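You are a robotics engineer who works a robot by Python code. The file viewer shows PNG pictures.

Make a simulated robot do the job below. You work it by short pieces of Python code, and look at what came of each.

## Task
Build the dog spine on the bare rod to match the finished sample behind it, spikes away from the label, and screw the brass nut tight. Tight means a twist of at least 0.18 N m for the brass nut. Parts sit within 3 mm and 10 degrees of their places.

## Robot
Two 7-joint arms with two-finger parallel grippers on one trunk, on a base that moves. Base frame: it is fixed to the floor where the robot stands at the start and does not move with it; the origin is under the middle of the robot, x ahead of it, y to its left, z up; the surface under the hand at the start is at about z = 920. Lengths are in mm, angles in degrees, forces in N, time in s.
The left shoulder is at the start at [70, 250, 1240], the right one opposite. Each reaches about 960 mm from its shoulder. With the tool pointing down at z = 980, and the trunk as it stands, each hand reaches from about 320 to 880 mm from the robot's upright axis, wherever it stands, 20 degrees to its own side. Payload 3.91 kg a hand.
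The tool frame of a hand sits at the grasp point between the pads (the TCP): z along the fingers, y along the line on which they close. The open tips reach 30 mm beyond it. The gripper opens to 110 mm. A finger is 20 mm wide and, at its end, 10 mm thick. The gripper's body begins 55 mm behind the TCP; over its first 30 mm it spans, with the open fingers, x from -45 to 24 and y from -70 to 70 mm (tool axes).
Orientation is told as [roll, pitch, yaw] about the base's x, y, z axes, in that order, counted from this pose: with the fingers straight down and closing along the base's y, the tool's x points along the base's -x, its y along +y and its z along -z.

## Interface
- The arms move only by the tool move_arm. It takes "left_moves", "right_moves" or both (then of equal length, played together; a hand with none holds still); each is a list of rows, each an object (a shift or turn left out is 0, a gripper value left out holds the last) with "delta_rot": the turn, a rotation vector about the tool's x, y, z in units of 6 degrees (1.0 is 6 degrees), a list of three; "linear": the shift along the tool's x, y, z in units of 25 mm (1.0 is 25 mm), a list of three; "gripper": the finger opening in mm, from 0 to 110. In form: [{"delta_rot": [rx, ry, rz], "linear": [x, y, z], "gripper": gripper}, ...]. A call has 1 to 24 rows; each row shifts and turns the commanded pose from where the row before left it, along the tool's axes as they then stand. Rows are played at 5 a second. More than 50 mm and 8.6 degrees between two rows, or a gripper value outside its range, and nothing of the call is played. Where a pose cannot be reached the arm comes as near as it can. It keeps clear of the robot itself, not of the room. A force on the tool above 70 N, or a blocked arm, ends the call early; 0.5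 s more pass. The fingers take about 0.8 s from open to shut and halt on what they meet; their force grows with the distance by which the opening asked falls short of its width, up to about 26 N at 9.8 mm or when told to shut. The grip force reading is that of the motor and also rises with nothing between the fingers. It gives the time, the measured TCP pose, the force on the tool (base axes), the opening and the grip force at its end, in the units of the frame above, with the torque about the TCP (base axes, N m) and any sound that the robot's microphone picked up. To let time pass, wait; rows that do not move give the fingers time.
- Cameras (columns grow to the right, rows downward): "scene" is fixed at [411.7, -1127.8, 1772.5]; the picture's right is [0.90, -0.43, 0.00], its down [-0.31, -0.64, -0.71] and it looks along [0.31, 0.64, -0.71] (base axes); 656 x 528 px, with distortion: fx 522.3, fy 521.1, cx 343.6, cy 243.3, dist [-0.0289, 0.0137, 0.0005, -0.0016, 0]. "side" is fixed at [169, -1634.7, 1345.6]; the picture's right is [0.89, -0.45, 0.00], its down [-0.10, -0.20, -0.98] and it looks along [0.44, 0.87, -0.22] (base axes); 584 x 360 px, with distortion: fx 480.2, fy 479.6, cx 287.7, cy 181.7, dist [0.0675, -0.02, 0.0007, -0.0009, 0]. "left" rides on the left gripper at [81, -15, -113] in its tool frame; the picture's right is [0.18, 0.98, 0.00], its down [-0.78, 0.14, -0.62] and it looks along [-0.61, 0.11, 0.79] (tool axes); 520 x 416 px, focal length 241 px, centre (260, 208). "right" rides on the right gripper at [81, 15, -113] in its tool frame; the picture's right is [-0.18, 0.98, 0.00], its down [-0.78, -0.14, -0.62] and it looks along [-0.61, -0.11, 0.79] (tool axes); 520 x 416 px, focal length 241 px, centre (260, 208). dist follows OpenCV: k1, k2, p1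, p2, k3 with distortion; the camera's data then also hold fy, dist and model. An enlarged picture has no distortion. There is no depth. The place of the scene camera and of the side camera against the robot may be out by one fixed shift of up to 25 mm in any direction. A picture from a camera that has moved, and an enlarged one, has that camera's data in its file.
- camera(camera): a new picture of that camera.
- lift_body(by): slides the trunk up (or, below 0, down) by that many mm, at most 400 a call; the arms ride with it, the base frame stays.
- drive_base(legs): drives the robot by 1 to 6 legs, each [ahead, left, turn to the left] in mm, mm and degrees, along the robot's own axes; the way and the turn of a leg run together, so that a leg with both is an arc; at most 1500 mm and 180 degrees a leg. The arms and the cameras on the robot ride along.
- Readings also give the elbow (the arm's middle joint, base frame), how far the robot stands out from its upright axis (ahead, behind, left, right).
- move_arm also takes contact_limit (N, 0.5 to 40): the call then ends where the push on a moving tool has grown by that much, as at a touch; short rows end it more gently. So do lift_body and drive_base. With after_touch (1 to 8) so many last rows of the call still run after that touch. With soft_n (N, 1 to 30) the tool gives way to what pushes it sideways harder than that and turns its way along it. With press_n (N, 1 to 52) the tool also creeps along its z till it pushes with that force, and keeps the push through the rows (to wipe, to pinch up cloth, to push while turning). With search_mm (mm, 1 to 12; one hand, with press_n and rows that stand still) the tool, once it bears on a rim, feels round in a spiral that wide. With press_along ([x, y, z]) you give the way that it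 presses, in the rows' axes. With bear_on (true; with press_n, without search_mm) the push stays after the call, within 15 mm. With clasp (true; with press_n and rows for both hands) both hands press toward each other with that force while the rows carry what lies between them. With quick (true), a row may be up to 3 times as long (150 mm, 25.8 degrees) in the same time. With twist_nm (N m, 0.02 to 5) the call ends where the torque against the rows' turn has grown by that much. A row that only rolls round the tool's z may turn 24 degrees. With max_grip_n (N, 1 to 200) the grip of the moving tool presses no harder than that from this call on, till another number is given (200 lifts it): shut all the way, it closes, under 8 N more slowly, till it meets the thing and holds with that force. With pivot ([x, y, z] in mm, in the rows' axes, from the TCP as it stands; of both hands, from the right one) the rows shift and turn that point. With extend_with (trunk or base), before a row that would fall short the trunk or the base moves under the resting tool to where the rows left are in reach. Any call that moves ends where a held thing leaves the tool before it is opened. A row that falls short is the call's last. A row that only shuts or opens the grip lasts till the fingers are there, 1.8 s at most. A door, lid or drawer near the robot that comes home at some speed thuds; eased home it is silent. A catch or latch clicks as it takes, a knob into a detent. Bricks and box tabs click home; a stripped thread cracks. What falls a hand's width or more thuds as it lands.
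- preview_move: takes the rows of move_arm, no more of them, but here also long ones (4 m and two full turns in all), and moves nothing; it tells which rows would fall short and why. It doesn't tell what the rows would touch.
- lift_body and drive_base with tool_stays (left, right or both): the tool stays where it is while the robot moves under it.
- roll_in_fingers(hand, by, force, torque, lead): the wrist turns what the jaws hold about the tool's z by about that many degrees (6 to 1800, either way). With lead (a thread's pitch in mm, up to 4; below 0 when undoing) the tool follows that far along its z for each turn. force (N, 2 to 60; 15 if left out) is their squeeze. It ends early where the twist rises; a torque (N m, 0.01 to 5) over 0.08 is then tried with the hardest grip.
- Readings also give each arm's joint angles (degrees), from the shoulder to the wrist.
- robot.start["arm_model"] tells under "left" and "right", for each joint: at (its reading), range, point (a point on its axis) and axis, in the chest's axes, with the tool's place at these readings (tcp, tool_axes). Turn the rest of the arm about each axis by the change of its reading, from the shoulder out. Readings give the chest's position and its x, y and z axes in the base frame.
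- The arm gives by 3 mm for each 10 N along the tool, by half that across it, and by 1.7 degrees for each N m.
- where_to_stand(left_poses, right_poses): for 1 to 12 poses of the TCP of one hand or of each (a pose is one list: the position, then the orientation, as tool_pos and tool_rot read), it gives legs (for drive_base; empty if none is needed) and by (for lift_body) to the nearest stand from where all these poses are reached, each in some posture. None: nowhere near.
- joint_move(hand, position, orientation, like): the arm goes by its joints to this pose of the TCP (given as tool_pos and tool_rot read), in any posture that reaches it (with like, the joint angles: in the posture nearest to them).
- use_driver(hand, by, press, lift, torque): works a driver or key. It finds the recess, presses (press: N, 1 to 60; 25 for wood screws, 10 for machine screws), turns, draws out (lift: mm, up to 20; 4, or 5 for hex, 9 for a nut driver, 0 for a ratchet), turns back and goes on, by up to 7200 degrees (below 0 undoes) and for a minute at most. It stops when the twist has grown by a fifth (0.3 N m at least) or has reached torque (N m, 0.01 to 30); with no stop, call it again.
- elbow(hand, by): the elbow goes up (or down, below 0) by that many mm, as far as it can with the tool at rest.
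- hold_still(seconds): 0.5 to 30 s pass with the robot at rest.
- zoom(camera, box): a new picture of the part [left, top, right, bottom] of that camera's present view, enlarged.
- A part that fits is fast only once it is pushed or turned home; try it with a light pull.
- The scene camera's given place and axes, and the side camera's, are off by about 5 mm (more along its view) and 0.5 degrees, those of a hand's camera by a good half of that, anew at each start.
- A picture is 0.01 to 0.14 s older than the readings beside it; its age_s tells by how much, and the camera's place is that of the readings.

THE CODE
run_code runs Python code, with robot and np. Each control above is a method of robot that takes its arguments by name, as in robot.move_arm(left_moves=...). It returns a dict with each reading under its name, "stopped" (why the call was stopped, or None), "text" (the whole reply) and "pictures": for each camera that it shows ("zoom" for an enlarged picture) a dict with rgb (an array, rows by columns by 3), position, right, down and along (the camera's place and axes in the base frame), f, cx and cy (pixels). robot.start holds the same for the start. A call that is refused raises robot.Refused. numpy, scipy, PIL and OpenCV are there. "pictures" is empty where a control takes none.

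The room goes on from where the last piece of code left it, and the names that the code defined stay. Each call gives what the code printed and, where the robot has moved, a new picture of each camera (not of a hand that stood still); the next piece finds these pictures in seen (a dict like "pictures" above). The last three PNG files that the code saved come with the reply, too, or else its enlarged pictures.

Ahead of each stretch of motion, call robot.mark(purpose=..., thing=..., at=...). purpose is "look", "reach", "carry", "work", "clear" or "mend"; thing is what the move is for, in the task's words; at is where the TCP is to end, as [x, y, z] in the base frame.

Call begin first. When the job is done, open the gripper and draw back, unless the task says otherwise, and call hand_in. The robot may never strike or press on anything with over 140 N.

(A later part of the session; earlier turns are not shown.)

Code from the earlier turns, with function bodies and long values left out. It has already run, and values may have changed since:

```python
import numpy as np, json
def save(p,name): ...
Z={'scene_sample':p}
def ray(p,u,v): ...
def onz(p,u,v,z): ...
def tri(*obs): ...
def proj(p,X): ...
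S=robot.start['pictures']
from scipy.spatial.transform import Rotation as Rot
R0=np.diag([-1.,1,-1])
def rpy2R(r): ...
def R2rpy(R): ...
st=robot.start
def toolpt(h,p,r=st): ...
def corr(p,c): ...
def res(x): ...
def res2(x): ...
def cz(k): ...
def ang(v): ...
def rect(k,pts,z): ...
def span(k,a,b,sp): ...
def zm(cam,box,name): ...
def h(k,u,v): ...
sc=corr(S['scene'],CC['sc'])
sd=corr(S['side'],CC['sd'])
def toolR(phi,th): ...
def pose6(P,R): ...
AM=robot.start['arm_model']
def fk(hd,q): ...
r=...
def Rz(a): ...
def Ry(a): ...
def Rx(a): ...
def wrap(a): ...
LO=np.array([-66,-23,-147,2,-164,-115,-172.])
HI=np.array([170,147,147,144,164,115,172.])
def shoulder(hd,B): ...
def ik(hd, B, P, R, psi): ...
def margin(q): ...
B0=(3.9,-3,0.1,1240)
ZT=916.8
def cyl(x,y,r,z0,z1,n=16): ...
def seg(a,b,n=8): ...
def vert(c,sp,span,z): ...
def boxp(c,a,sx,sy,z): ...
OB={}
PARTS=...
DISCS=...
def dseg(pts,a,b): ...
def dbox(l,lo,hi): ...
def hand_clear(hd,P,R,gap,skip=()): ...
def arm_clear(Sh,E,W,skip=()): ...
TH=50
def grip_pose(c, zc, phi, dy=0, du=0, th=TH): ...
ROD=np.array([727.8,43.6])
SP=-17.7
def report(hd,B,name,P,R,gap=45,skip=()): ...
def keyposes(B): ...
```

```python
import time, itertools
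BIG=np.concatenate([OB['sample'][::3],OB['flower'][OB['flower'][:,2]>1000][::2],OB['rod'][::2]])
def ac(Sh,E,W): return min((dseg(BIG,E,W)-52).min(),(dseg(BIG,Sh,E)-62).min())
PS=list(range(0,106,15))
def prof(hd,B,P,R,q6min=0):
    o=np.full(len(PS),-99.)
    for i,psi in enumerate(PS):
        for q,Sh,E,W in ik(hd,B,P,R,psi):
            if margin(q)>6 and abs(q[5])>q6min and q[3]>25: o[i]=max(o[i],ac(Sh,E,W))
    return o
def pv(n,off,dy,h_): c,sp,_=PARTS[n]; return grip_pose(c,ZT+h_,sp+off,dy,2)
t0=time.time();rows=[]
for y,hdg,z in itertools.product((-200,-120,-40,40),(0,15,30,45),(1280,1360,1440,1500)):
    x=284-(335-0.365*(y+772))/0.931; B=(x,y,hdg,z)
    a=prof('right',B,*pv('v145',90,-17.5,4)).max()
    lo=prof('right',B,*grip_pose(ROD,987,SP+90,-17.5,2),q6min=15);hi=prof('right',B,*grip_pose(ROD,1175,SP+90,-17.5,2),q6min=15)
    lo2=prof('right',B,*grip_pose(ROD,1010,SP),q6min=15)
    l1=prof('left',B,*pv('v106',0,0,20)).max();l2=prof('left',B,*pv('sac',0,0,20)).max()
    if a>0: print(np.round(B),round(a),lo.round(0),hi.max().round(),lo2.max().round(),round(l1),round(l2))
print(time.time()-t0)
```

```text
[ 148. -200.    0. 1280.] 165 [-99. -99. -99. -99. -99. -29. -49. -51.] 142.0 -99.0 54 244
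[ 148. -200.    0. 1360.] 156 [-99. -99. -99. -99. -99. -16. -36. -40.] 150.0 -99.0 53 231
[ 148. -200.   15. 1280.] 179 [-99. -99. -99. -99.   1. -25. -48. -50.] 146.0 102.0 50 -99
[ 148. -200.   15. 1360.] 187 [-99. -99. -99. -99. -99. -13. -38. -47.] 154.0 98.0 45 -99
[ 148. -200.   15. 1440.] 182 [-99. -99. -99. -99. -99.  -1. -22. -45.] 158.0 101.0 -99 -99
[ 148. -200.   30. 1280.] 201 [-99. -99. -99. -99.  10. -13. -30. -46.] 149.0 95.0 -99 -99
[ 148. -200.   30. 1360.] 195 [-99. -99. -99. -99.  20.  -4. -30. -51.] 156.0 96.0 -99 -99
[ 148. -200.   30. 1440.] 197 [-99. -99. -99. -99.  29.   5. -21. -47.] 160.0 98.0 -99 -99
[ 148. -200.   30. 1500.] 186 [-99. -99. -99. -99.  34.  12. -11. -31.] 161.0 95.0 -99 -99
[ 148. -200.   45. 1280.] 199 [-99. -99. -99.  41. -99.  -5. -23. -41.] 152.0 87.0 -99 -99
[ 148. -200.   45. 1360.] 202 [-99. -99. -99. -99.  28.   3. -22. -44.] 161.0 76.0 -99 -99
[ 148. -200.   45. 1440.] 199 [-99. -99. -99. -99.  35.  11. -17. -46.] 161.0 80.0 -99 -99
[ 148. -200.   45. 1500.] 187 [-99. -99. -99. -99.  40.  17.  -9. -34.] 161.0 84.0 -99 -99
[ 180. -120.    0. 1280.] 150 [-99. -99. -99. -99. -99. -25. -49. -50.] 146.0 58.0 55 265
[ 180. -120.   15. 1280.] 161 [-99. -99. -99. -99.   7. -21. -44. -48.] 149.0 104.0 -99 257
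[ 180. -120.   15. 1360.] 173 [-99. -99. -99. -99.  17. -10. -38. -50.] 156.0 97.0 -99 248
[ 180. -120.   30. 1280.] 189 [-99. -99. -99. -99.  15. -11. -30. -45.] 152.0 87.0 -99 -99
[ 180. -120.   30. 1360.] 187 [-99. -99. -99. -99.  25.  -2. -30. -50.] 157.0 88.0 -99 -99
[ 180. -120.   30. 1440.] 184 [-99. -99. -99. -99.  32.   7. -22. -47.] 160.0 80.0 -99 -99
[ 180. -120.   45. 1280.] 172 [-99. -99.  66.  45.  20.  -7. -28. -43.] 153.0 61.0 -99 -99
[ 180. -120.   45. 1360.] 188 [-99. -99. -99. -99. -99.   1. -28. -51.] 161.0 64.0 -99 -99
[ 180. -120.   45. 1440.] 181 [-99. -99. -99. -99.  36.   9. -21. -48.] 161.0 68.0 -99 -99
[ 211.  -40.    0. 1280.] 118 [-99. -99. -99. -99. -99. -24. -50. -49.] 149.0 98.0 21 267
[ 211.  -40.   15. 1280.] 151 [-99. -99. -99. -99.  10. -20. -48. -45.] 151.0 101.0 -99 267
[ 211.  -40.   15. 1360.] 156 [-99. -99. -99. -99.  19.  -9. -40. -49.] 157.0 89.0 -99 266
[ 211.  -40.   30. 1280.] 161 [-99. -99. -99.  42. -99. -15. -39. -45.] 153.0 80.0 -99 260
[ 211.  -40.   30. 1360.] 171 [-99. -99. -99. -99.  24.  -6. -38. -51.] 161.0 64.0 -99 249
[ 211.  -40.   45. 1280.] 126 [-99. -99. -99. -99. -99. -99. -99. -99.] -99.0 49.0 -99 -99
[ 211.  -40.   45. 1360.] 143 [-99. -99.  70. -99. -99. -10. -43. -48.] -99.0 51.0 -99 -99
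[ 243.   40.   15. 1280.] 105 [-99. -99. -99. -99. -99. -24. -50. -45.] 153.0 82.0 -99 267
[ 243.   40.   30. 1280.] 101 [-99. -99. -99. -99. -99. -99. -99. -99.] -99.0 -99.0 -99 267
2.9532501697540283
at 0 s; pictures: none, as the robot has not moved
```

```python
PS=list(range(20,91,5))
def best(hd,B,P,R,q6min=0):
    o=prof(hd,B,P,R,q6min);i=o.argmax();return f'{o[i]:4.0f}@{PS[i]}'
def pv(n,off,dy,h_,th=50): c,sp,_=PARTS[n]; return grip_pose(c,ZT+h_,sp+off,dy,2,th)
for y,hdg,z in itertools.product((-240,-180,-120),(5,15,25),(1300,1380,1460)):
    x=284-(335-0.365*(y+772))/0.931; B=(x,y,hdg,z)
    print(np.round(B),'v145',best('right',B,*pv('v145',90,-17.5,6,43)),'rodB',best('right',B,*grip_pose(ROD,989,SP+90,-17.5,2,43),q6min=12),best('right',B,*grip_pose(ROD,1170,SP+90,-17.5,2,43),q6min=12),
     'rodA',best('right',B,*grip_pose(ROD,1010,SP),q6min=12),'v126',best('right',B,*pv('v126',90,-17.5,6,43)),best('right',B,*pv('v126',0,0,20)),'b1',best('right',B,*grip_pose(DISCS['b1'][0],ZT+1,48)),'v106',best('left',B,*pv('v106',0,0,20)),best('right',B,*pv('v106',0,0,20,47)),'sac',best('left',B,*pv('sac',0,0,20)))
```

```text
[ 133. -240.    5. 1300.] v145  201@45 rodB   32@50  175@25 rodA  -99@20 v126  -99@20   24@65 b1  256@45 v106   52@85   -9@45 sac  -99@20
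[ 133. -240.    5. 1380.] v145  198@40 rodB   29@60  175@40 rodA  -99@20 v126  182@30   24@55 b1  245@40 v106   49@85   -6@45 sac  -99@20
[ 133. -240.    5. 1460.] v145  -99@20 rodB   35@65  175@50 rodA  -99@20 v126  182@90   24@50 b1  -99@20 v106   42@80  -12@50 sac  -99@20
[ 133. -240.   15. 1300.] v145  210@50 rodB   38@50  175@35 rodA   98@65 v126  -99@20   24@20 b1  263@45 v106   46@90    5@45 sac  -99@20
[ 133. -240.   15. 1380.] v145  213@40 rodB   42@55  175@45 rodA  102@70 v126  -99@20   24@55 b1  259@35 v106   39@85    8@45 sac  -99@20
[ 133. -240.   15. 1460.] v145  205@30 rodB   38@65  175@50 rodA  105@90 v126  182@20   24@45 b1  -99@20 v106  -99@20    9@45 sac  -99@20
[ 133. -240.   25. 1300.] v145  212@55 rodB   52@45  175@40 rodA  105@35 v126  -99@20   24@20 b1  250@50 v106  -99@20   14@50 sac  -99@20
[ 133. -240.   25. 1380.] v145  219@40 rodB   61@45  175@45 rodA  104@40 v126  -99@20   24@50 b1  261@30 v106  -99@20   17@50 sac  -99@20
[ 133. -240.   25. 1460.] v145  218@25 rodB   62@50  175@45 rodA  103@50 v126  -99@20   24@35 b1  241@25 v106  -99@20   21@45 sac  -99@20
[ 156. -180.    5. 1300.] v145  192@45 rodB   32@55  175@25 rodA   49@80 v126  -99@20   24@20 b1  230@40 v106   54@65    1@45 sac  246@85
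[ 156. -180.    5. 1380.] v145  191@35 rodB   36@60  175@45 rodA   57@90 v126  182@20   24@55 b1  -99@20 v106   52@85    5@45 sac  229@85
[ 156. -180.    5. 1460.] v145  -99@20 rodB   32@70  175@55 rodA  -99@20 v126  182@80   24@45 b1  -99@20 v106   46@80    4@50 sac  -99@20
[ 156. -180.   15. 1300.] v145  200@50 rodB   45@50  175@40 rodA  101@45 v126  -99@20   24@20 b1  231@40 v106   50@90   10@50 sac  -99@20
[ 156. -180.   15. 1380.] v145  205@40 rodB   55@50  175@50 rodA  100@50 v126  -99@20   24@50 b1  229@25 v106  -99@20   14@50 sac  -99@20
[ 156. -180.   15. 1460.] v145  197@25 rodB   56@55  175@50 rodA  100@60 v126  -99@20   24@35 b1  -99@20 v106  -99@20   16@50 sac  -99@20
[ 156. -180.   25. 1300.] v145  200@55 rodB   51@50  175@45 rodA  102@35 v126  -99@20   24@20 b1  217@45 v106  -99@20   16@55 sac  -99@20
[ 156. -180.   25. 1380.] v145  212@35 rodB   61@50  175@45 rodA  100@40 v126  -99@20   24@20 b1  233@20 v106  -99@20   23@50 sac  -99@20
[ 156. -180.   25. 1460.] v145  210@20 rodB   68@50  175@50 rodA   97@50 v126  -99@20   24@25 b1  -99@20 v106  -99@20   25@50 sac  -99@20
[ 180. -120.    5. 1300.] v145  179@45 rodB   38@55  175@45 rodA   97@55 v126  182@55   24@20 b1  176@40 v106   54@55    8@45 sac  263@80
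[ 180. -120.    5. 1380.] v145  177@35 rodB   40@60  175@50 rodA   97@60 v126  182@25   24@55 b1  -99@20 v106   54@75    9@50 sac  259@80
[ 180. -120.    5. 1460.] v145  -99@20 rodB   43@65  175@55 rodA   98@70 v126  182@90   24@40 b1  -99@20 v106  -99@20   12@50 sac  244@80
[ 180. -120.   15. 1300.] v145  187@50 rodB   59@45  175@45 rodA  102@35 v126  182@35   24@20 b1  185@35 v106  -99@20   14@50 sac  256@80
[ 180. -120.   15. 1380.] v145  195@35 rodB   60@50  175@50 rodA  100@40 v126  -99@20   24@20 b1  -99@20 v106  -99@20   19@50 sac  244@85
[ 180. -120.   15. 1460.] v145  -99@20 rodB   68@50  175@45 rodA   97@50 v126  -99@20   24@30 b1  -99@20 v106  -99@20   22@50 sac  -99@20
[ 180. -120.   25. 1300.] v145  186@55 rodB   48@55  175@50 rodA   98@35 v126  -99@20   24@20 b1  177@25 v106  -99@20   18@55 sac  -99@20
[ 180. -120.   25. 1380.] v145  203@30 rodB   58@55  175@55 rodA   91@45 v126  -99@20   24@20 b1  -99@20 v106  -99@20   23@55 sac  -99@20
[ 180. -120.   25. 1460.] v145  196@20 rodB   65@55  175@55 rodA   91@50 v126  -99@20   24@80 b1  -99@20 v106  -99@20   29@50 sac  -99@20
at 0 s; pictures: none, as the robot has not moved
```

```python
PS=list(range(20,101,10))
for y,D,hdg,z in itertools.product((-260,-180,-100,0),(380,430,500),(0,15,30),(1240,1360)):
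    x=284-(D-0.365*(y+772))/0.931; B=(x,y,hdg,z)
    a=best('right',B,*pv('v145',90,-17.5,6,43))
    if a.startswith(' -99') and y<-50: continue
    print(np.round(B),D,'v145',a,'rodB',prof('right',B,*grip_pose(ROD,989,SP+90,-17.5,2,43),q6min=12).round(0).astype(int),
     'rodA',best('right',B,*grip_pose(ROD,1010,SP),q6min=12),'v126',best('right',B,*pv('v126',90,-17.5,6,43)),'b1',best('right',B,*grip_pose(DISCS['b1'][0],ZT+1,-42)),'v106',best('left',B,*pv('v106',0,0,20)),'sac',best('left',B,*pv('sac',90,-10,10)))
zm('side',[95,15,192,75],'g5.png');zm('side',[175,30,272,90],'g6.png');zm('scene',[110,0,219,88],'g7.png')
for k,hd in (('g5.png','right'),('g6.png','left')):
    cy=15 if hd=='right' else -15
    print(hd,[ (p,(proj(cz(k),toolpt(hd,p))*2).round(0).tolist()) for p in ([81,cy,-113],[91,cy,-113],[81,cy,-123],[0,0,-55],[0,0,-190])])
```

```text
[  77. -260.   15. 1240.] 380 v145  190@50 rodB [-99 -99  35  21   7  -9 -24 -40 -45] rodA   88@70 v126  -99@20 b1  112@60 v106   35@100 sac  152@50
[  77. -260.   15. 1360.] 380 v145  189@40 rodB [-99 -99 -99 -99  26  12  -1 -14 -25] rodA  102@90 v126  182@100 b1  114@50 v106  -99@20 sac  152@50
[  77. -260.   30. 1240.] 380 v145  204@20 rodB [-99 -99 -99  31  14  -3 -22 -41 -46] rodA  106@40 v126  -99@20 b1  114@20 v106  -99@20 sac  152@50
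[  77. -260.   30. 1360.] 380 v145  207@40 rodB [-99 -99 -99 -99  33  17   0 -17 -33] rodA  107@40 v126  -99@20 b1  114@50 v106  -99@20 sac  152@50
[  23. -260.   30. 1240.] 430 v145  174@50 rodB [-99 -99 -99  26  10  -6 -24 -40 -44] rodA  109@40 v126  -99@20 b1  112@20 v106  -99@20 sac  152@50
[ 108. -180.   15. 1240.] 380 v145  176@50 rodB [-99 -99 -99  31  15  -3 -21 -40 -45] rodA  107@40 v126  -99@20 b1  112@20 v106  -99@20 sac  152@50
[ 108. -180.   15. 1360.] 380 v145  177@40 rodB [-99 -99 -99 -99  33  17   0 -17 -34] rodA  105@50 v126  182@20 b1  112@50 v106  -99@20 sac  152@50
[ 108. -180.   30. 1240.] 380 v145  186@20 rodB [-99 -99 -99  39  22   2 -18 -37 -50] rodA  102@40 v126  -99@20 b1  113@20 v106  -99@20 sac  152@50
[ 108. -180.   30. 1360.] 380 v145  193@40 rodB [-99 -99 -99  55  39  22   3 -17 -37] rodA   97@50 v126  -99@20 b1  112@50 v106  -99@20 sac  152@50
[  54. -180.   30. 1240.] 430 v145  153@50 rodB [-99 -99 -99 -99  17  -2 -21 -41 -48] rodA  106@40 v126  -99@20 b1  110@20 v106  -99@20 sac  152@50
[ 139. -100.   15. 1240.] 380 v145  146@50 rodB [-99 -99 -99 -99  21   1 -20 -41 -49] rodA  107@30 v126  182@20 b1  110@20 v106  -99@20 sac  152@50
[ 139. -100.   30. 1240.] 380 v145  163@20 rodB [-99 -99 -99  46  26   6 -16 -38 -50] rodA   97@40 v126  -99@20 b1  111@20 v106  -99@20 sac  152@50
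[ 139. -100.   30. 1360.] 380 v145  174@20 rodB [-99 -99 -99 -99  44  24   4 -18 -39] rodA   89@50 v126  -99@20 b1  113@20 v106  -99@20 sac  152@50
[  86. -100.   30. 1240.] 430 v145  109@40 rodB [-99 -99 -99 -99  23   2 -19 -41 -49] rodA  102@40 v126  -99@20 b1  106@20 v106  -99@20 sac  152@40
[ 179.    0.    0. 1240.] 380 v145  -99@20 rodB [-99 -99 -99 -99  23   2 -19 -39 -42] rodA  108@30 v126  182@50 b1   86@60 v106  -99@20 sac  152@60
[ 179.    0.    0. 1360.] 380 v145  -99@20 rodB [-99 -99 -99 -99 -99  21   3 -15 -26] rodA  103@40 v126  182@70 b1   98@40 v106  -99@20 sac  152@60
[ 179.    0.   15. 1240.] 380 v145  -99@20 rodB [-99 -99 -99 -99  26   4 -18 -41 -51] rodA  104@30 v126  182@20 b1  104@20 v106  -99@20 sac  152@50
[ 179.    0.   15. 1360.] 380 v145  -99@20 rodB [-99 -99 -99 -99  42  22   2 -19 -38] rodA   89@50 v126  182@30 b1  103@40 v106  -99@20 sac  152@50
[ 179.    0.   30. 1240.] 380 v145  102@40 rodB [-99 -99 -99  50  29   6 -19 -43 -51] rodA   80@50 v126  -99@20 b1  105@20 v106  -99@20 sac  152@40
[ 179.    0.   30. 1360.] 380 v145  -99@20 rodB [-99 -99 -99 -99 -99  23   1 -20 -41] rodA   69@60 v126  -99@20 b1  108@20 v106  -99@20 sac  152@50
[ 125.    0.    0. 1240.] 430 v145  -99@20 rodB [-99 -99 -99  42  24   7  -9 -20 -23] rodA  110@30 v126  182@70 b1   81@50 v106  -99@20 sac  152@60
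[ 125.    0.    0. 1360.] 430 v145  -99@20 rodB [-99 -99 -99 -99 -99  24   9  -2  -7] rodA  107@40 v126  182@60 b1   81@40 v106  -99@20 sac  152@50
[ 125.    0.   15. 1240.] 430 v145  -99@20 rodB [-99 -99 -99 -99  24   3 -18 -37 -40] rodA  104@40 v126  182@40 b1   83@60 v106  -99@20 sac  152@50
[ 125.    0.   15. 1360.] 430 v145  -99@20 rodB [-99 -99 -99 -99 -99  22   3 -14 -23] rodA   97@50 v126  182@20 b1   95@40 v106  -99@20 sac  152@50
[ 125.    0.   30. 1240.] 430 v145  -99@20 rodB [-99 -99 -99 -99  27   5 -19 -41 -48] rodA   91@50 v126  -99@20 b1   99@20 v106  -99@20 sac  152@40
[ 125.    0.   30. 1360.] 430 v145  -99@20 rodB [-99 -99 -99 -99  42  22   2 -18 -30] rodA   83@60 v126  -99@20 b1  100@30 v106  -99@20 sac  152@50
[  50.    0.    0. 1240.] 500 v145  -99@20 rodB [-99 -99  60  47  34  22  13   8   3] rodA  110@40 v126  182@90 b1  -99@20 v106  -99@20 sac  152@50
[  50.    0.    0. 1360.] 500 v145  -99@20 rodB [-99 -99 -99  58  47  36  27  22  20] rodA  110@40 v126  182@60 b1  -99@20 v106  -99@20 sac  152@50
[  50.    0.   15. 1240.] 500 v145  -99@20 rodB [-99 -99 -99  44  28  12  -2 -10 -15] rodA  109@40 v126  182@70 b1   63@50 v106  -99@20 sac  152@50
[  50.    0.   15. 1360.] 500 v145  -99@20 rodB [-99 -99 -99 -99  42  28  14   5   3] rodA  106@50 v126  182@100 b1  -99@20 v106  -99@20 sac  152@50
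[  50.    0.   30. 1240.] 500 v145  -99@20 rodB [-99 -99 -99 -99  28   9  -8 -20 -23] rodA  102@50 v126  182@20 b1   77@30 v106  -99@20 sac  152@40
[  50.    0.   30. 1360.] 500 v145  -99@20 rodB [-99 -99 -99 -99 -99  25   9  -2  -6] rodA  100@50 v126  182@40 b1  -99@20 v106  -99@20 sac  152@50
right [([81, 15, -113], [75.0, 402.0]), ([91, 15, -113], [16.0, 400.0]), ([81, 15, -123], [70.0, 344.0]), ([0, 0, -55], [570.0, 728.0]), ([0, 0, -190], [521.0, -31.0])]
left [([81, -15, -113], [-62.0, 369.0]), ([91, -15, -113], [-100.0, 369.0]), ([81, -15, -123], [-64.0, 330.0]), ([0, 0, -55], [232.0, 592.0]), ([0, 0, -190], [210.0, 79.0])]
at 0 s; pictures: g5.png, g6.png, g7.png
```

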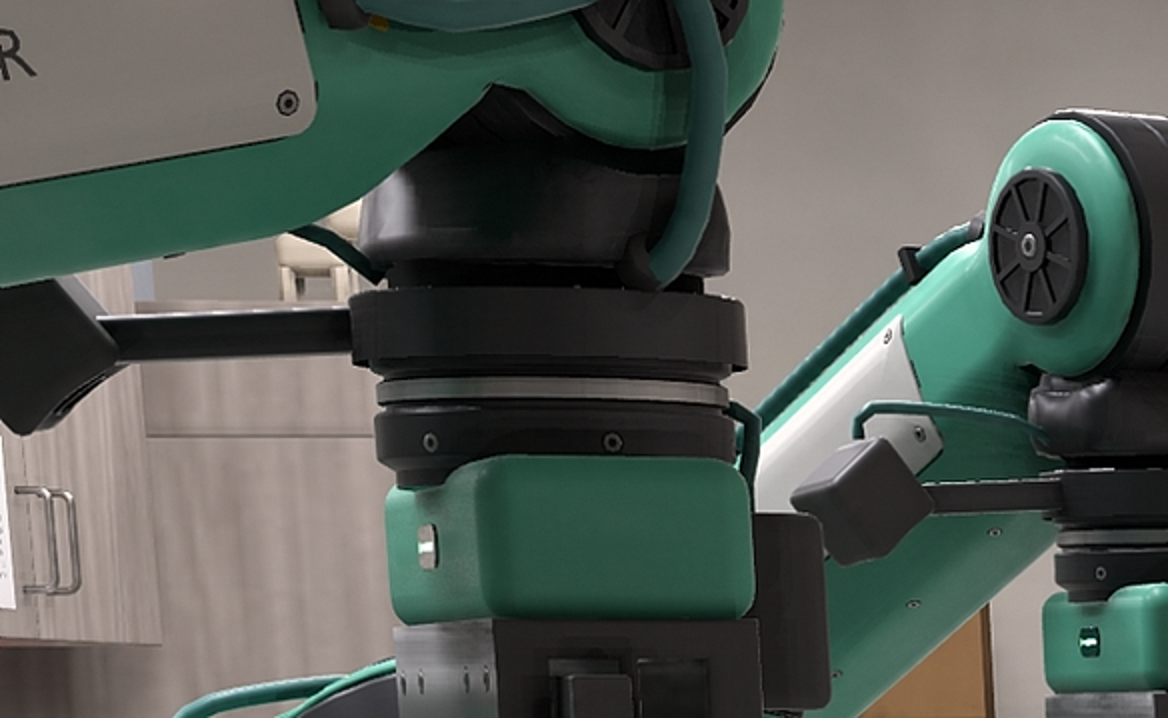

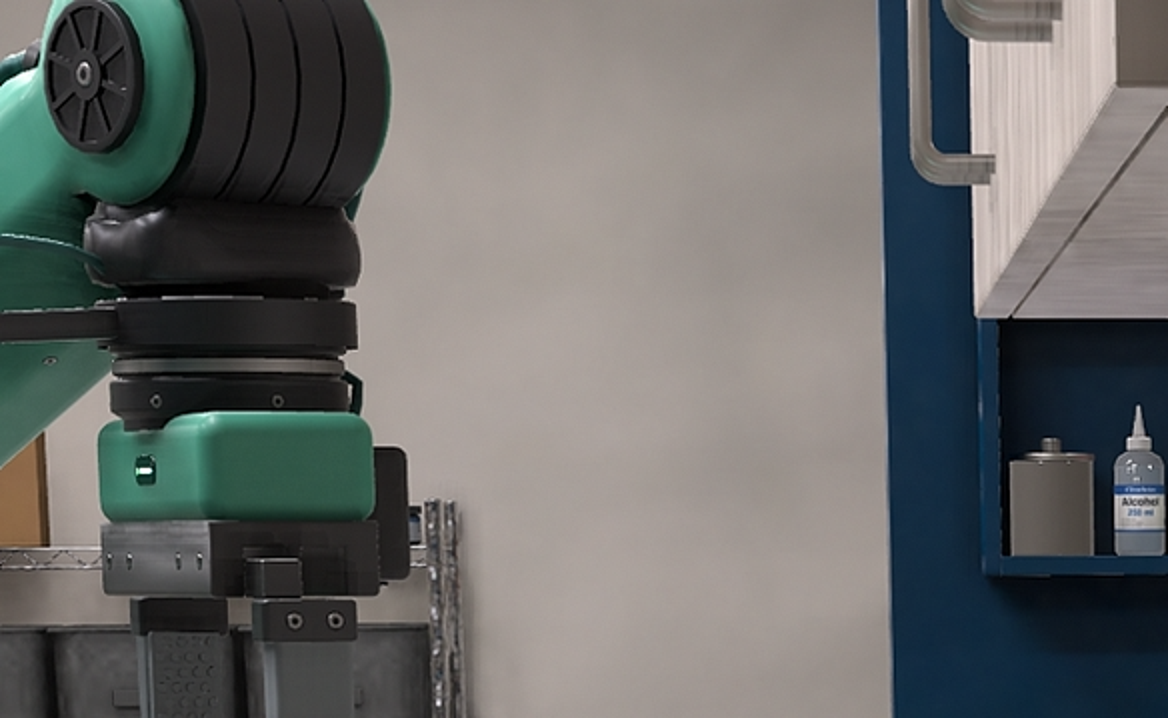

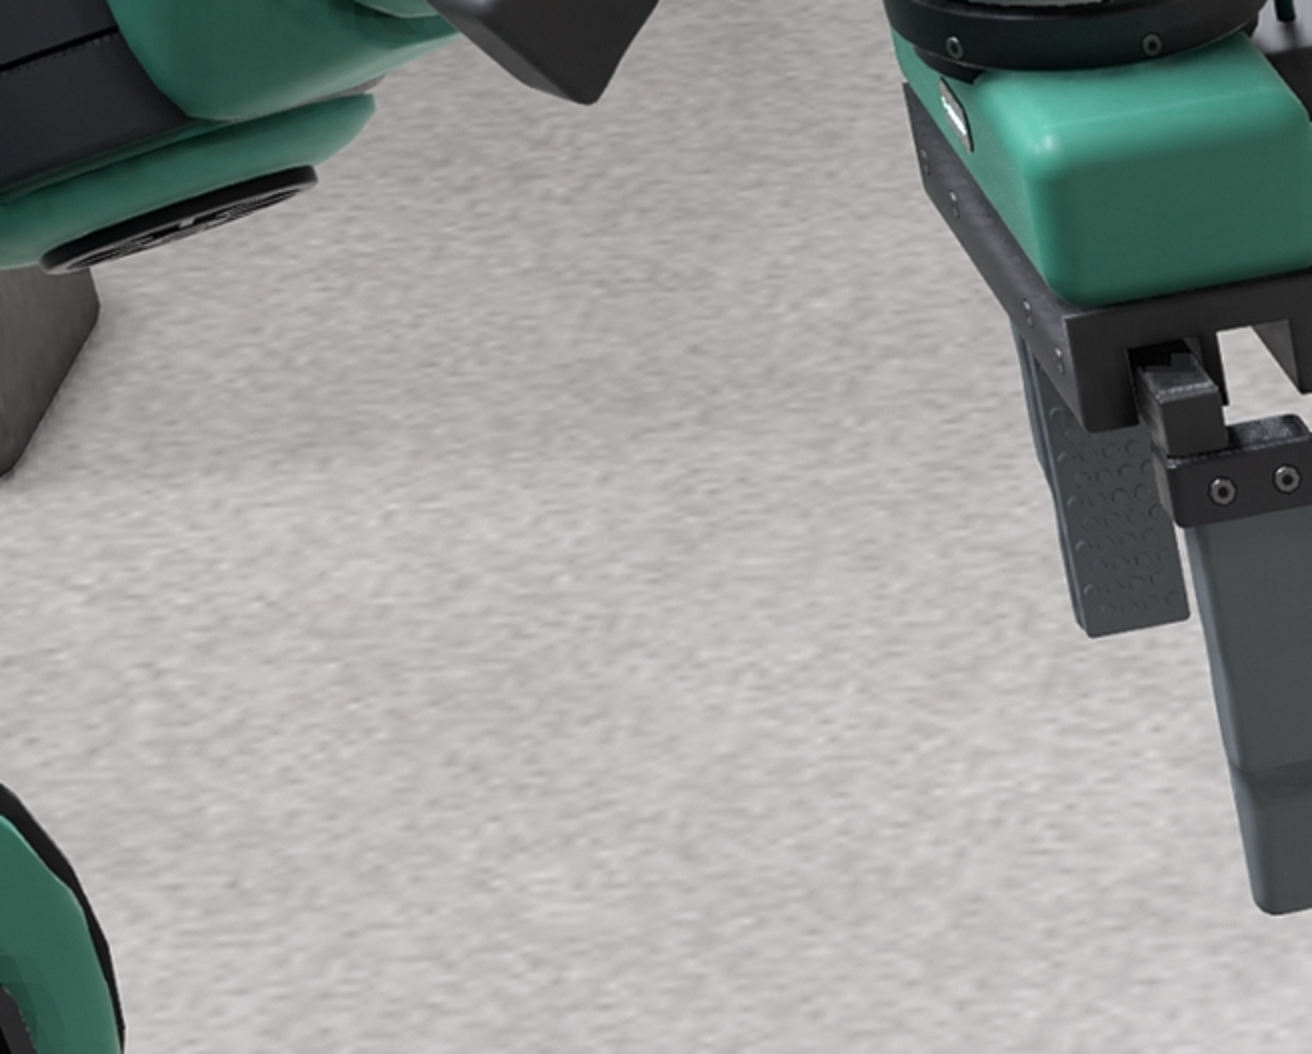

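```python
def rep(hd,B,name,P,R,gap=45,skip=()):
    L=[]
    for psi in range(20,131,10):
        for q,Sh,E,W in ik(hd,B,P,R,psi):
            if margin(q)>3 and q[5]<0: L.append((psi,arm_clear(Sh,E,W,[k for k in skip if k!='rod'])[0],q))
    s=f'{hd[0]} {name:10s} {str(hand_clear(hd,P,R,gap,skip)):16s} '+' '.join(f'{p}:{c}' for p,c,q in L)
    if L:
        p,c,q=min(L,key=lambda t:abs(t[0]-70)); s+=f'  q@{p} {q.round(0).astype(int)}'
    print(s)
def allp(B):
    print('STANCE',B)
    rep('left',B,'sacA',*pv('sac',0,0,10,47),75,skip=('sac',))
    rep('left',B,'b4 -27',*grip_pose(DISCS['b4'][0],ZT+1,-27,th=47))
    rep('left',B,'b4 -12',*grip_pose(DISCS['b4'][0],ZT+1,-12,th=47))
    rep('left',B,'b4 63',*grip_pose(DISCS['b4'][0],ZT+1,63,th=47))
    rep('left',B,'v106A',*pv('v106',0,0,20,47),skip=('v106',))
    for hd in('left','right'):
        for z in (950,1175): rep(hd,B,f'rodA {z}',*grip_pose(ROD,z,SP,th=47),skip=('rod','rodbase'))
    for z in (989,1170): rep('right',B,f'rodB {z}',*grip_pose(ROD,z,SP+90,-17.5,2,38),80,skip=('rod','rodbase'))
    for n in ('v145','v126','v86','v65'): rep('right',B,n+'B+',*pv(n,90,-17.5,6,38),80,skip=(n,))
    for n in ('v126','v86'): rep('right',B,n+'A',*pv(n,0,0,20,46),50,skip=(n,))
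    rep('left',B,'v65B+',*pv('v65',90,-17.5,6,47),80,skip=('v65',))
    for n,a in (('b3',48.5),('b3',62),('b3',-41.5),('b3',138.5),('b2',73),('b2',88),('b2',-107),('b1',-42),('b1',48),('red',39.5),('red',-50)): rep('right',B,f'{n} {a}',*grip_pose(DISCS[n][0],ZT+1,a,th=46),skip=('v145',))
    for n,a in (('b3',-41.5),('b3',-131.5),('b2',-107)): rep('left',B,f'{n} {a}',*grip_pose(DISCS[n][0],ZT+1,a,th=46),skip=('v145',))
allp((178,-120,8,1320))
```

```text
STANCE (178, -120, 8, 1320)
l sacA       (63, 'wheel')    60:181 70:181 80:181 90:181 100:181 110:181 120:181 130:181  q@70 [  79   35 -110   56  147  -74   68]
l b4 -27     (17, 'v106')     40:12 50:3 60:-1 70:-2 80:-1 90:2 100:6 110:11 120:17 130:24  q@70 [  83    6 -119   81   30  -36  -96]
l b4 -12     (22, 'v106')     40:42 50:29 60:20 70:17 80:18 90:21 100:27 110:33 120:41 130:50  q@70 [  83    1 -120   80   30  -50  -83]
l b4 63      (28, 'sample')   
l v106A      (56, 'rodbase')  50:59 60:58 70:46 80:39 90:37 100:40 110:47 120:55 130:57  q@70 [  81  -14 -118   54   61  -94  -48]
l rodA 950   (74, 'sac')      50:102 60:102 70:102 80:102 90:102 100:102 110:102 120:102 130:102  q@70 [  88   36 -124  118   13  -51  -84]
l rodA 1175  (240, 'sac')     40:179 50:179 60:179 60:179 70:179 80:179 90:179 100:179 110:179 120:179 130:178  q@70 [ 114   41 -115  128   51  -53 -100]
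r rodA 950   (74, 'sac')      50:83 60:81 70:65 80:23 90:-18 100:-42 110:-32 120:-15 130:11  q@70 [  87   -9 -119   88   50  -92  -46]
r rodA 1175  (240, 'sac')     20:179 30:179 40:179 50:179 60:179 70:177 80:146  q@70 [ 105   -3 -102   97   65 -102  -57]
r rodB 989   (90, 'v106')     40:75 50:64 60:48 70:29 80:8 90:-14 100:-36  q@70 [  93   18 -116   99   68  -29 -150]
r rodB 1170  (199, 'sample')  30:176 50:176 60:176 70:169 80:151 90:127 100:98 110:66  q@70 [ 109   22 -108  103   93  -39 -161]
r v145B+     (115, 'tray')    40:126 50:126 60:126 70:126 80:126 90:126 100:126 110:124 120:103 130:82  q@70 [ 71  61 -98  44  62 -74 -71]
r v126B+     (111, 'flower')  20:180 30:180 40:180 50:180 60:180 110:180  q@60 [  86  139 -135  132    9  -35 -102]
r v86B+      (77, 'v126')     20:157 20:157 50:157 60:157 70:157 80:157 90:155 90:155 100:145 100:145 110:129 110:129 120:111 120:111 130:93 130:93  q@70 [ 101  109 -130   88  129  -40  108]
r v65B+      (34, 'sample')   40:67 50:47 60:23 70:2 80:-11 90:-24 100:-15 110:-15 120:-53 130:-44  q@70 [  88   15 -124  116   37  -81  -52]
r v126A      (34, 'flower')   20:38 30:38 40:38 50:38 60:38  q@60 [  67   97 -112  127   54  -99   -9]
r v86A       (52, 'flower')   20:55 30:55 40:55 40:55 50:55 60:55 70:55 80:55 90:55 100:55 110:55 120:55 130:54  q@70 [ 102  104 -138  117   17  -66  -71]
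l v65B+      (34, 'sample')   40:110 50:110 60:110 70:110 80:110 90:110 100:110 110:110 120:110 130:110  q@70 [  86    6 -126  112   23  -78  -58]
r b3 48.5    (0, 'sample')    50:35 60:35 70:35 80:35 90:19 130:-51  q@70 [  81   55 -116  102   45  -15 -141]
r b3 62      (5, 'sample')    50:62 60:62 70:61 80:50 90:32 100:12 110:-10 120:-33 130:-50  q@70 [  81   55 -115   97  106  -14  148]
r b3 -41.5   (23, 'sample')   50:-29 60:-34 70:-43 80:-43 90:-45 100:-49 110:-49 120:-51 130:-50  q@70 [  84   28 -120   97   43  -89  -45]
r b3 138.5   (55, 'sample')   50:112 60:112 70:111 80:101 90:76 100:51 110:26 120:3 130:-16  q@70 [  78   32 -110   52  141  -85   57]
r b2 73      (0, 'flower')    60:54 70:54 80:54 90:54 100:50 110:44 120:33 130:18  q@70 [ 62  79 -95  96 137 -37  94]
r b2 88      (0, 'flower')    60:80 70:79 80:77 90:73 100:66 110:54 120:40 130:21  q@70 [ 68  74 -99  88 140 -51  82]
r b2 -107    (22, 'nut')      50:28 60:28 70:27 80:26  q@70 [  82   43 -116   91   73 -104  -12]
r b1 -42     (20, 'tray')     50:88 60:88 70:88 80:88 90:88 100:88 110:80 120:63 130:43  q@70 [ 67  72 -97  78  33 -46 -88]
r b1 48      (70, 'tray')     70:135 80:132 90:129 100:126 110:122 120:119 130:115  q@70 [ 59  62 -86  27 155 -67  80]
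r red 39.5   (46, 'v86')      20:90 30:90 70:90 80:90 90:90 100:90 110:89 120:86 130:72  q@70 [  1  83 -29  75 146 -38  96]
r red -50    (17, 'tray')     20:39 30:39 60:39 70:39 80:39 90:39 100:39 110:34 120:25 130:12  q@70 [ 61  80 -94  99  25 -63 -71]
l b3 -41.5   (23, 'sample')   40:40 50:40 60:40 70:34 80:31 90:35 100:40 110:40 120:40 130:40  q@70 [  83   -6 -119   73   40  -29 -110]
l b3 -131.5  (49, 'sample')   
l b2 -107    (22, 'nut')
at 0 s; pictures: none, as the robot has not moved
```

```python
nrm=np.array([0.931,-0.365,0]);alg=np.array([0.365,0.931,0]);C0=np.array([284,-772,0.])
def onplane(p,u,v,n,d0):
    o,d=ray(p,u,v);return o+d*(d0-o@n)/(d@n)
Bk=onplane(sd,402,37,nrm,707+C0@nrm);print('cab back corner',Bk,(Bk-C0)@alg)
Fr=onplane(sd,258,57,alg,Bk@alg);print('cab front corner',Fr,(Fr-C0)@nrm)
Fr=onplane(sd,268,38,alg,Bk@alg);print('cab front corner2',Fr,(Fr-C0)@nrm)
for uv in [(181,385),(170,430),(140,465),(165,345)]:
    for z in (100,200): P=onz(sc,*uv,z);print(uv,z,P,np.hypot(P[0]-2,P[1]+2).round())
print('lower cab edge',tri((sc,207,511),(sd,163,325)), )
L=S['left'];Rl=rpy2R(st['left_tool_rot'])
for uv in [(110,229),(418,279),(78,281),(429,312)]:
    P=onplane(L,*uv,Rl[:,0],toolpt('left',[24,0,0])@Rl[:,0]);print(uv,Rl.T@(P-st['left_tool_pos']))
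zm('left',[100,135,200,235],'f1.png');zm('left',[315,170,415,270],'f2.png');zm('side',[230,0,420,117],'cab.png')
```

```text
cab back corner [1199.74 -373.23 1448.6 ] 705.5010184187993
cab front corner [ 774.47 -206.5  1389.47] 250.21846951837418
cab front corner2 [ 804.37 -218.22 1446.1 ] 282.33194281995264
(181, 385) 100 [299.06 -47.4  100.  ] 301.0
(181, 385) 200 [ 305.31 -112.87  200.  ] 323.0
(170, 430) 100 [ 226.32 -196.61  100.  ] 297.0
(170, 430) 200 [ 236.95 -253.11  200.  ] 344.0
(140, 465) 100 [ 114.45 -271.42  100.  ] 292.0
(140, 465) 200 [ 131.8  -323.42  200.  ] 347.0
(165, 345) 100 [284.81 144.46 100.  ] 318.0
(165, 345) 200 [291.92  67.44 200.  ] 298.0
lower cab edge (array([ 326.23, -792.52,  875.01]), [5.063354539047768, 5.063354539047743])
(110, 229) [ 24.   -51.02 -59.75]
(418, 279) [ 24.   47.9 -64.6]
(78, 281) [ 24.   -49.87 -77.96]
(429, 312) [ 24.    44.8  -76.32]
at 0 s; pictures: f1.png, f2.png, cab.png
```

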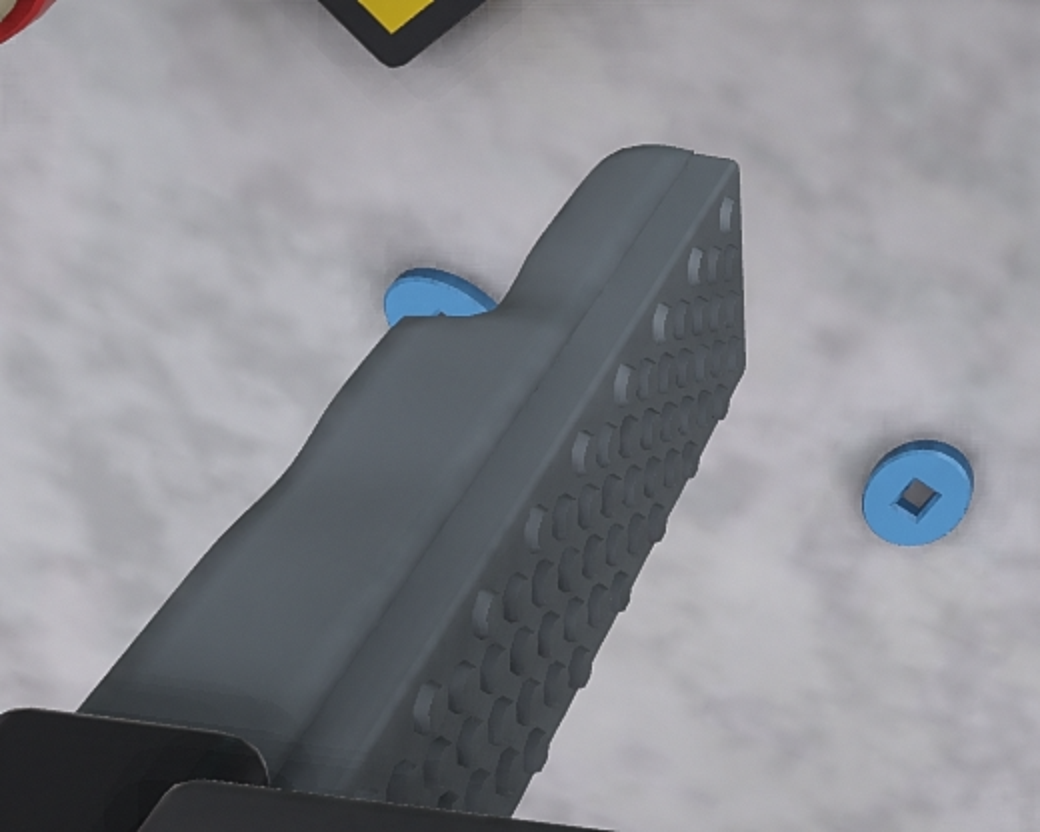

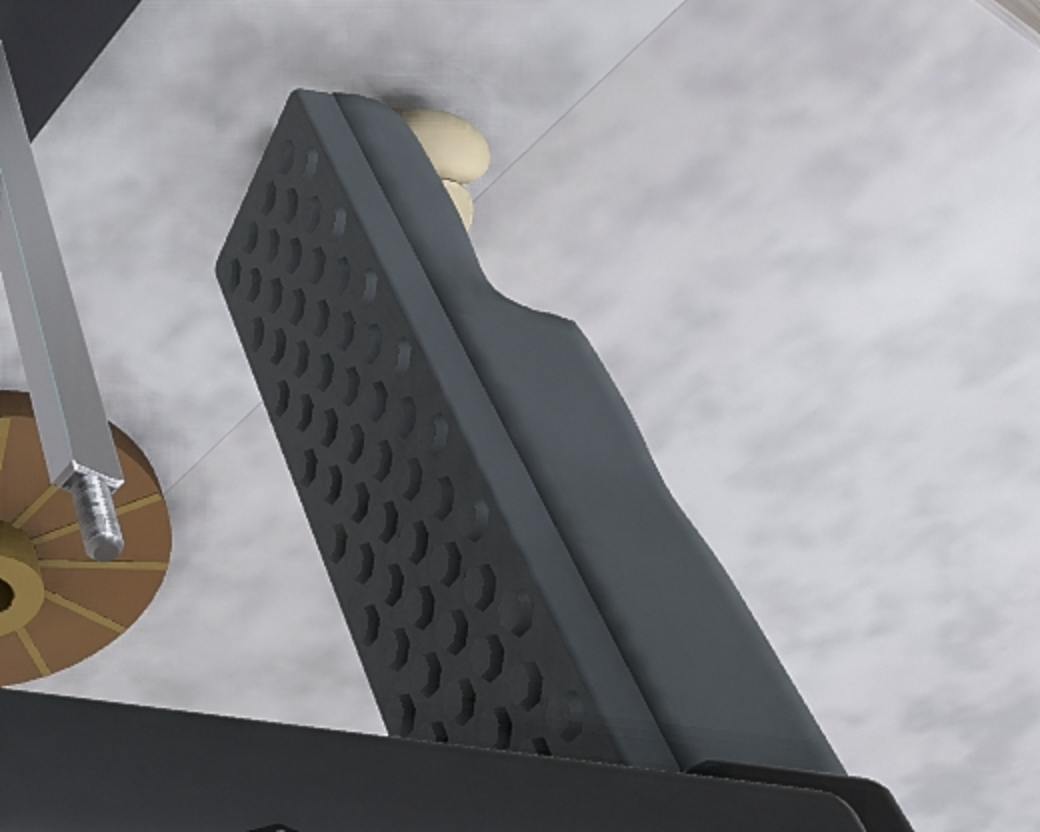

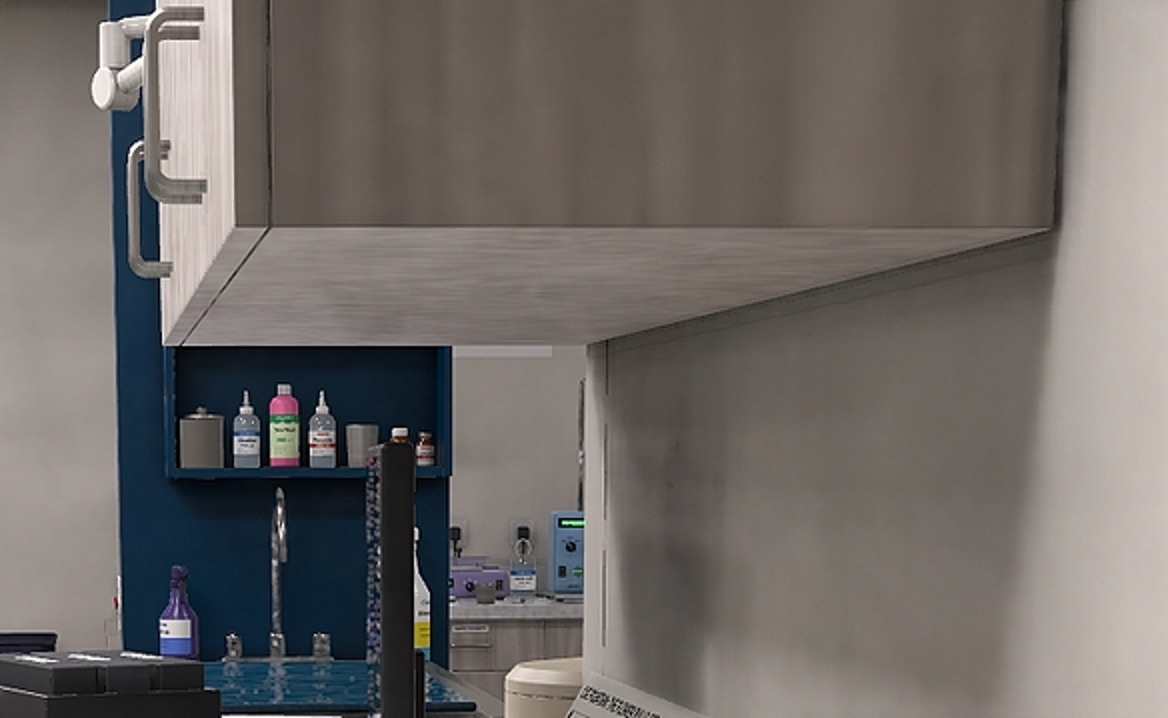

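```python
def tool_cam(p,hd,r):
    R=rpy2R(r[hd+'_tool_rot']);P=np.array(r[hd+'_tool_pos'])
    return R.T@(p['position']-P),R.T@np.c_[p['right'],p['down'],p['along']]
for hd in('left','right'): print(hd,*tool_cam(S[hd],hd,st))
for k,pts in (('f1.png',[([10,-55,30],(739,161)),([-10,-55,30],(746,368))]),('f2.png',[([10,55,30],(298,87)),([-10,55,30],(215,268))])):
    for X,uv in pts: print(k,X,(proj(Z[k],toolpt('left',X))*2+.5).round(0),(proj(cz(k),toolpt('left',X))*2+.5).round(0),uv)
zm('right',[110,155,210,255],'f3.png');zm('right',[325,130,425,230],'f4.png')
for k,pts in (('f3.png',[[10,-55,30],[-10,-55,30]]),('f4.png',[[10,55,30],[-10,55,30]])):
    for X in pts: print(k,X,(proj(Z[k],toolpt('right',X))*2+.5).round(0),(proj(cz(k),toolpt('right',X))*2+.5).round(0))
```

```text
left [  81.    -15.41 -113.11] [[ 0.18 -0.78 -0.61]
 [ 0.98  0.14  0.11]
 [ 0.   -0.61  0.79]]
right [  79.2    14.   -112.94] [[-0.18 -0.78 -0.61]
 [ 0.98 -0.14 -0.11]
 [ 0.   -0.62  0.79]]
f1.png [10, -55, 30] [754.  97.] [743. 129.] (739, 161)
f1.png [-10, -55, 30] [760. 325.] [749. 352.] (746, 368)
f2.png [10, 55, 30] [344.  36.] [313.  62.] (298, 87)
f2.png [-10, 55, 30] [255. 233.] [227. 255.] (215, 268)
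f3.png [10, -55, 30] [663. 136.] [653. 110.]
f3.png [-10, -55, 30] [752. 336.] [743. 312.]
f4.png [10, 55, 30] [268. 116.] [265.  86.]
f4.png [-10, 55, 30] [259. 348.] [256. 321.]
at 0 s; pictures: f3.png, f4.png
```

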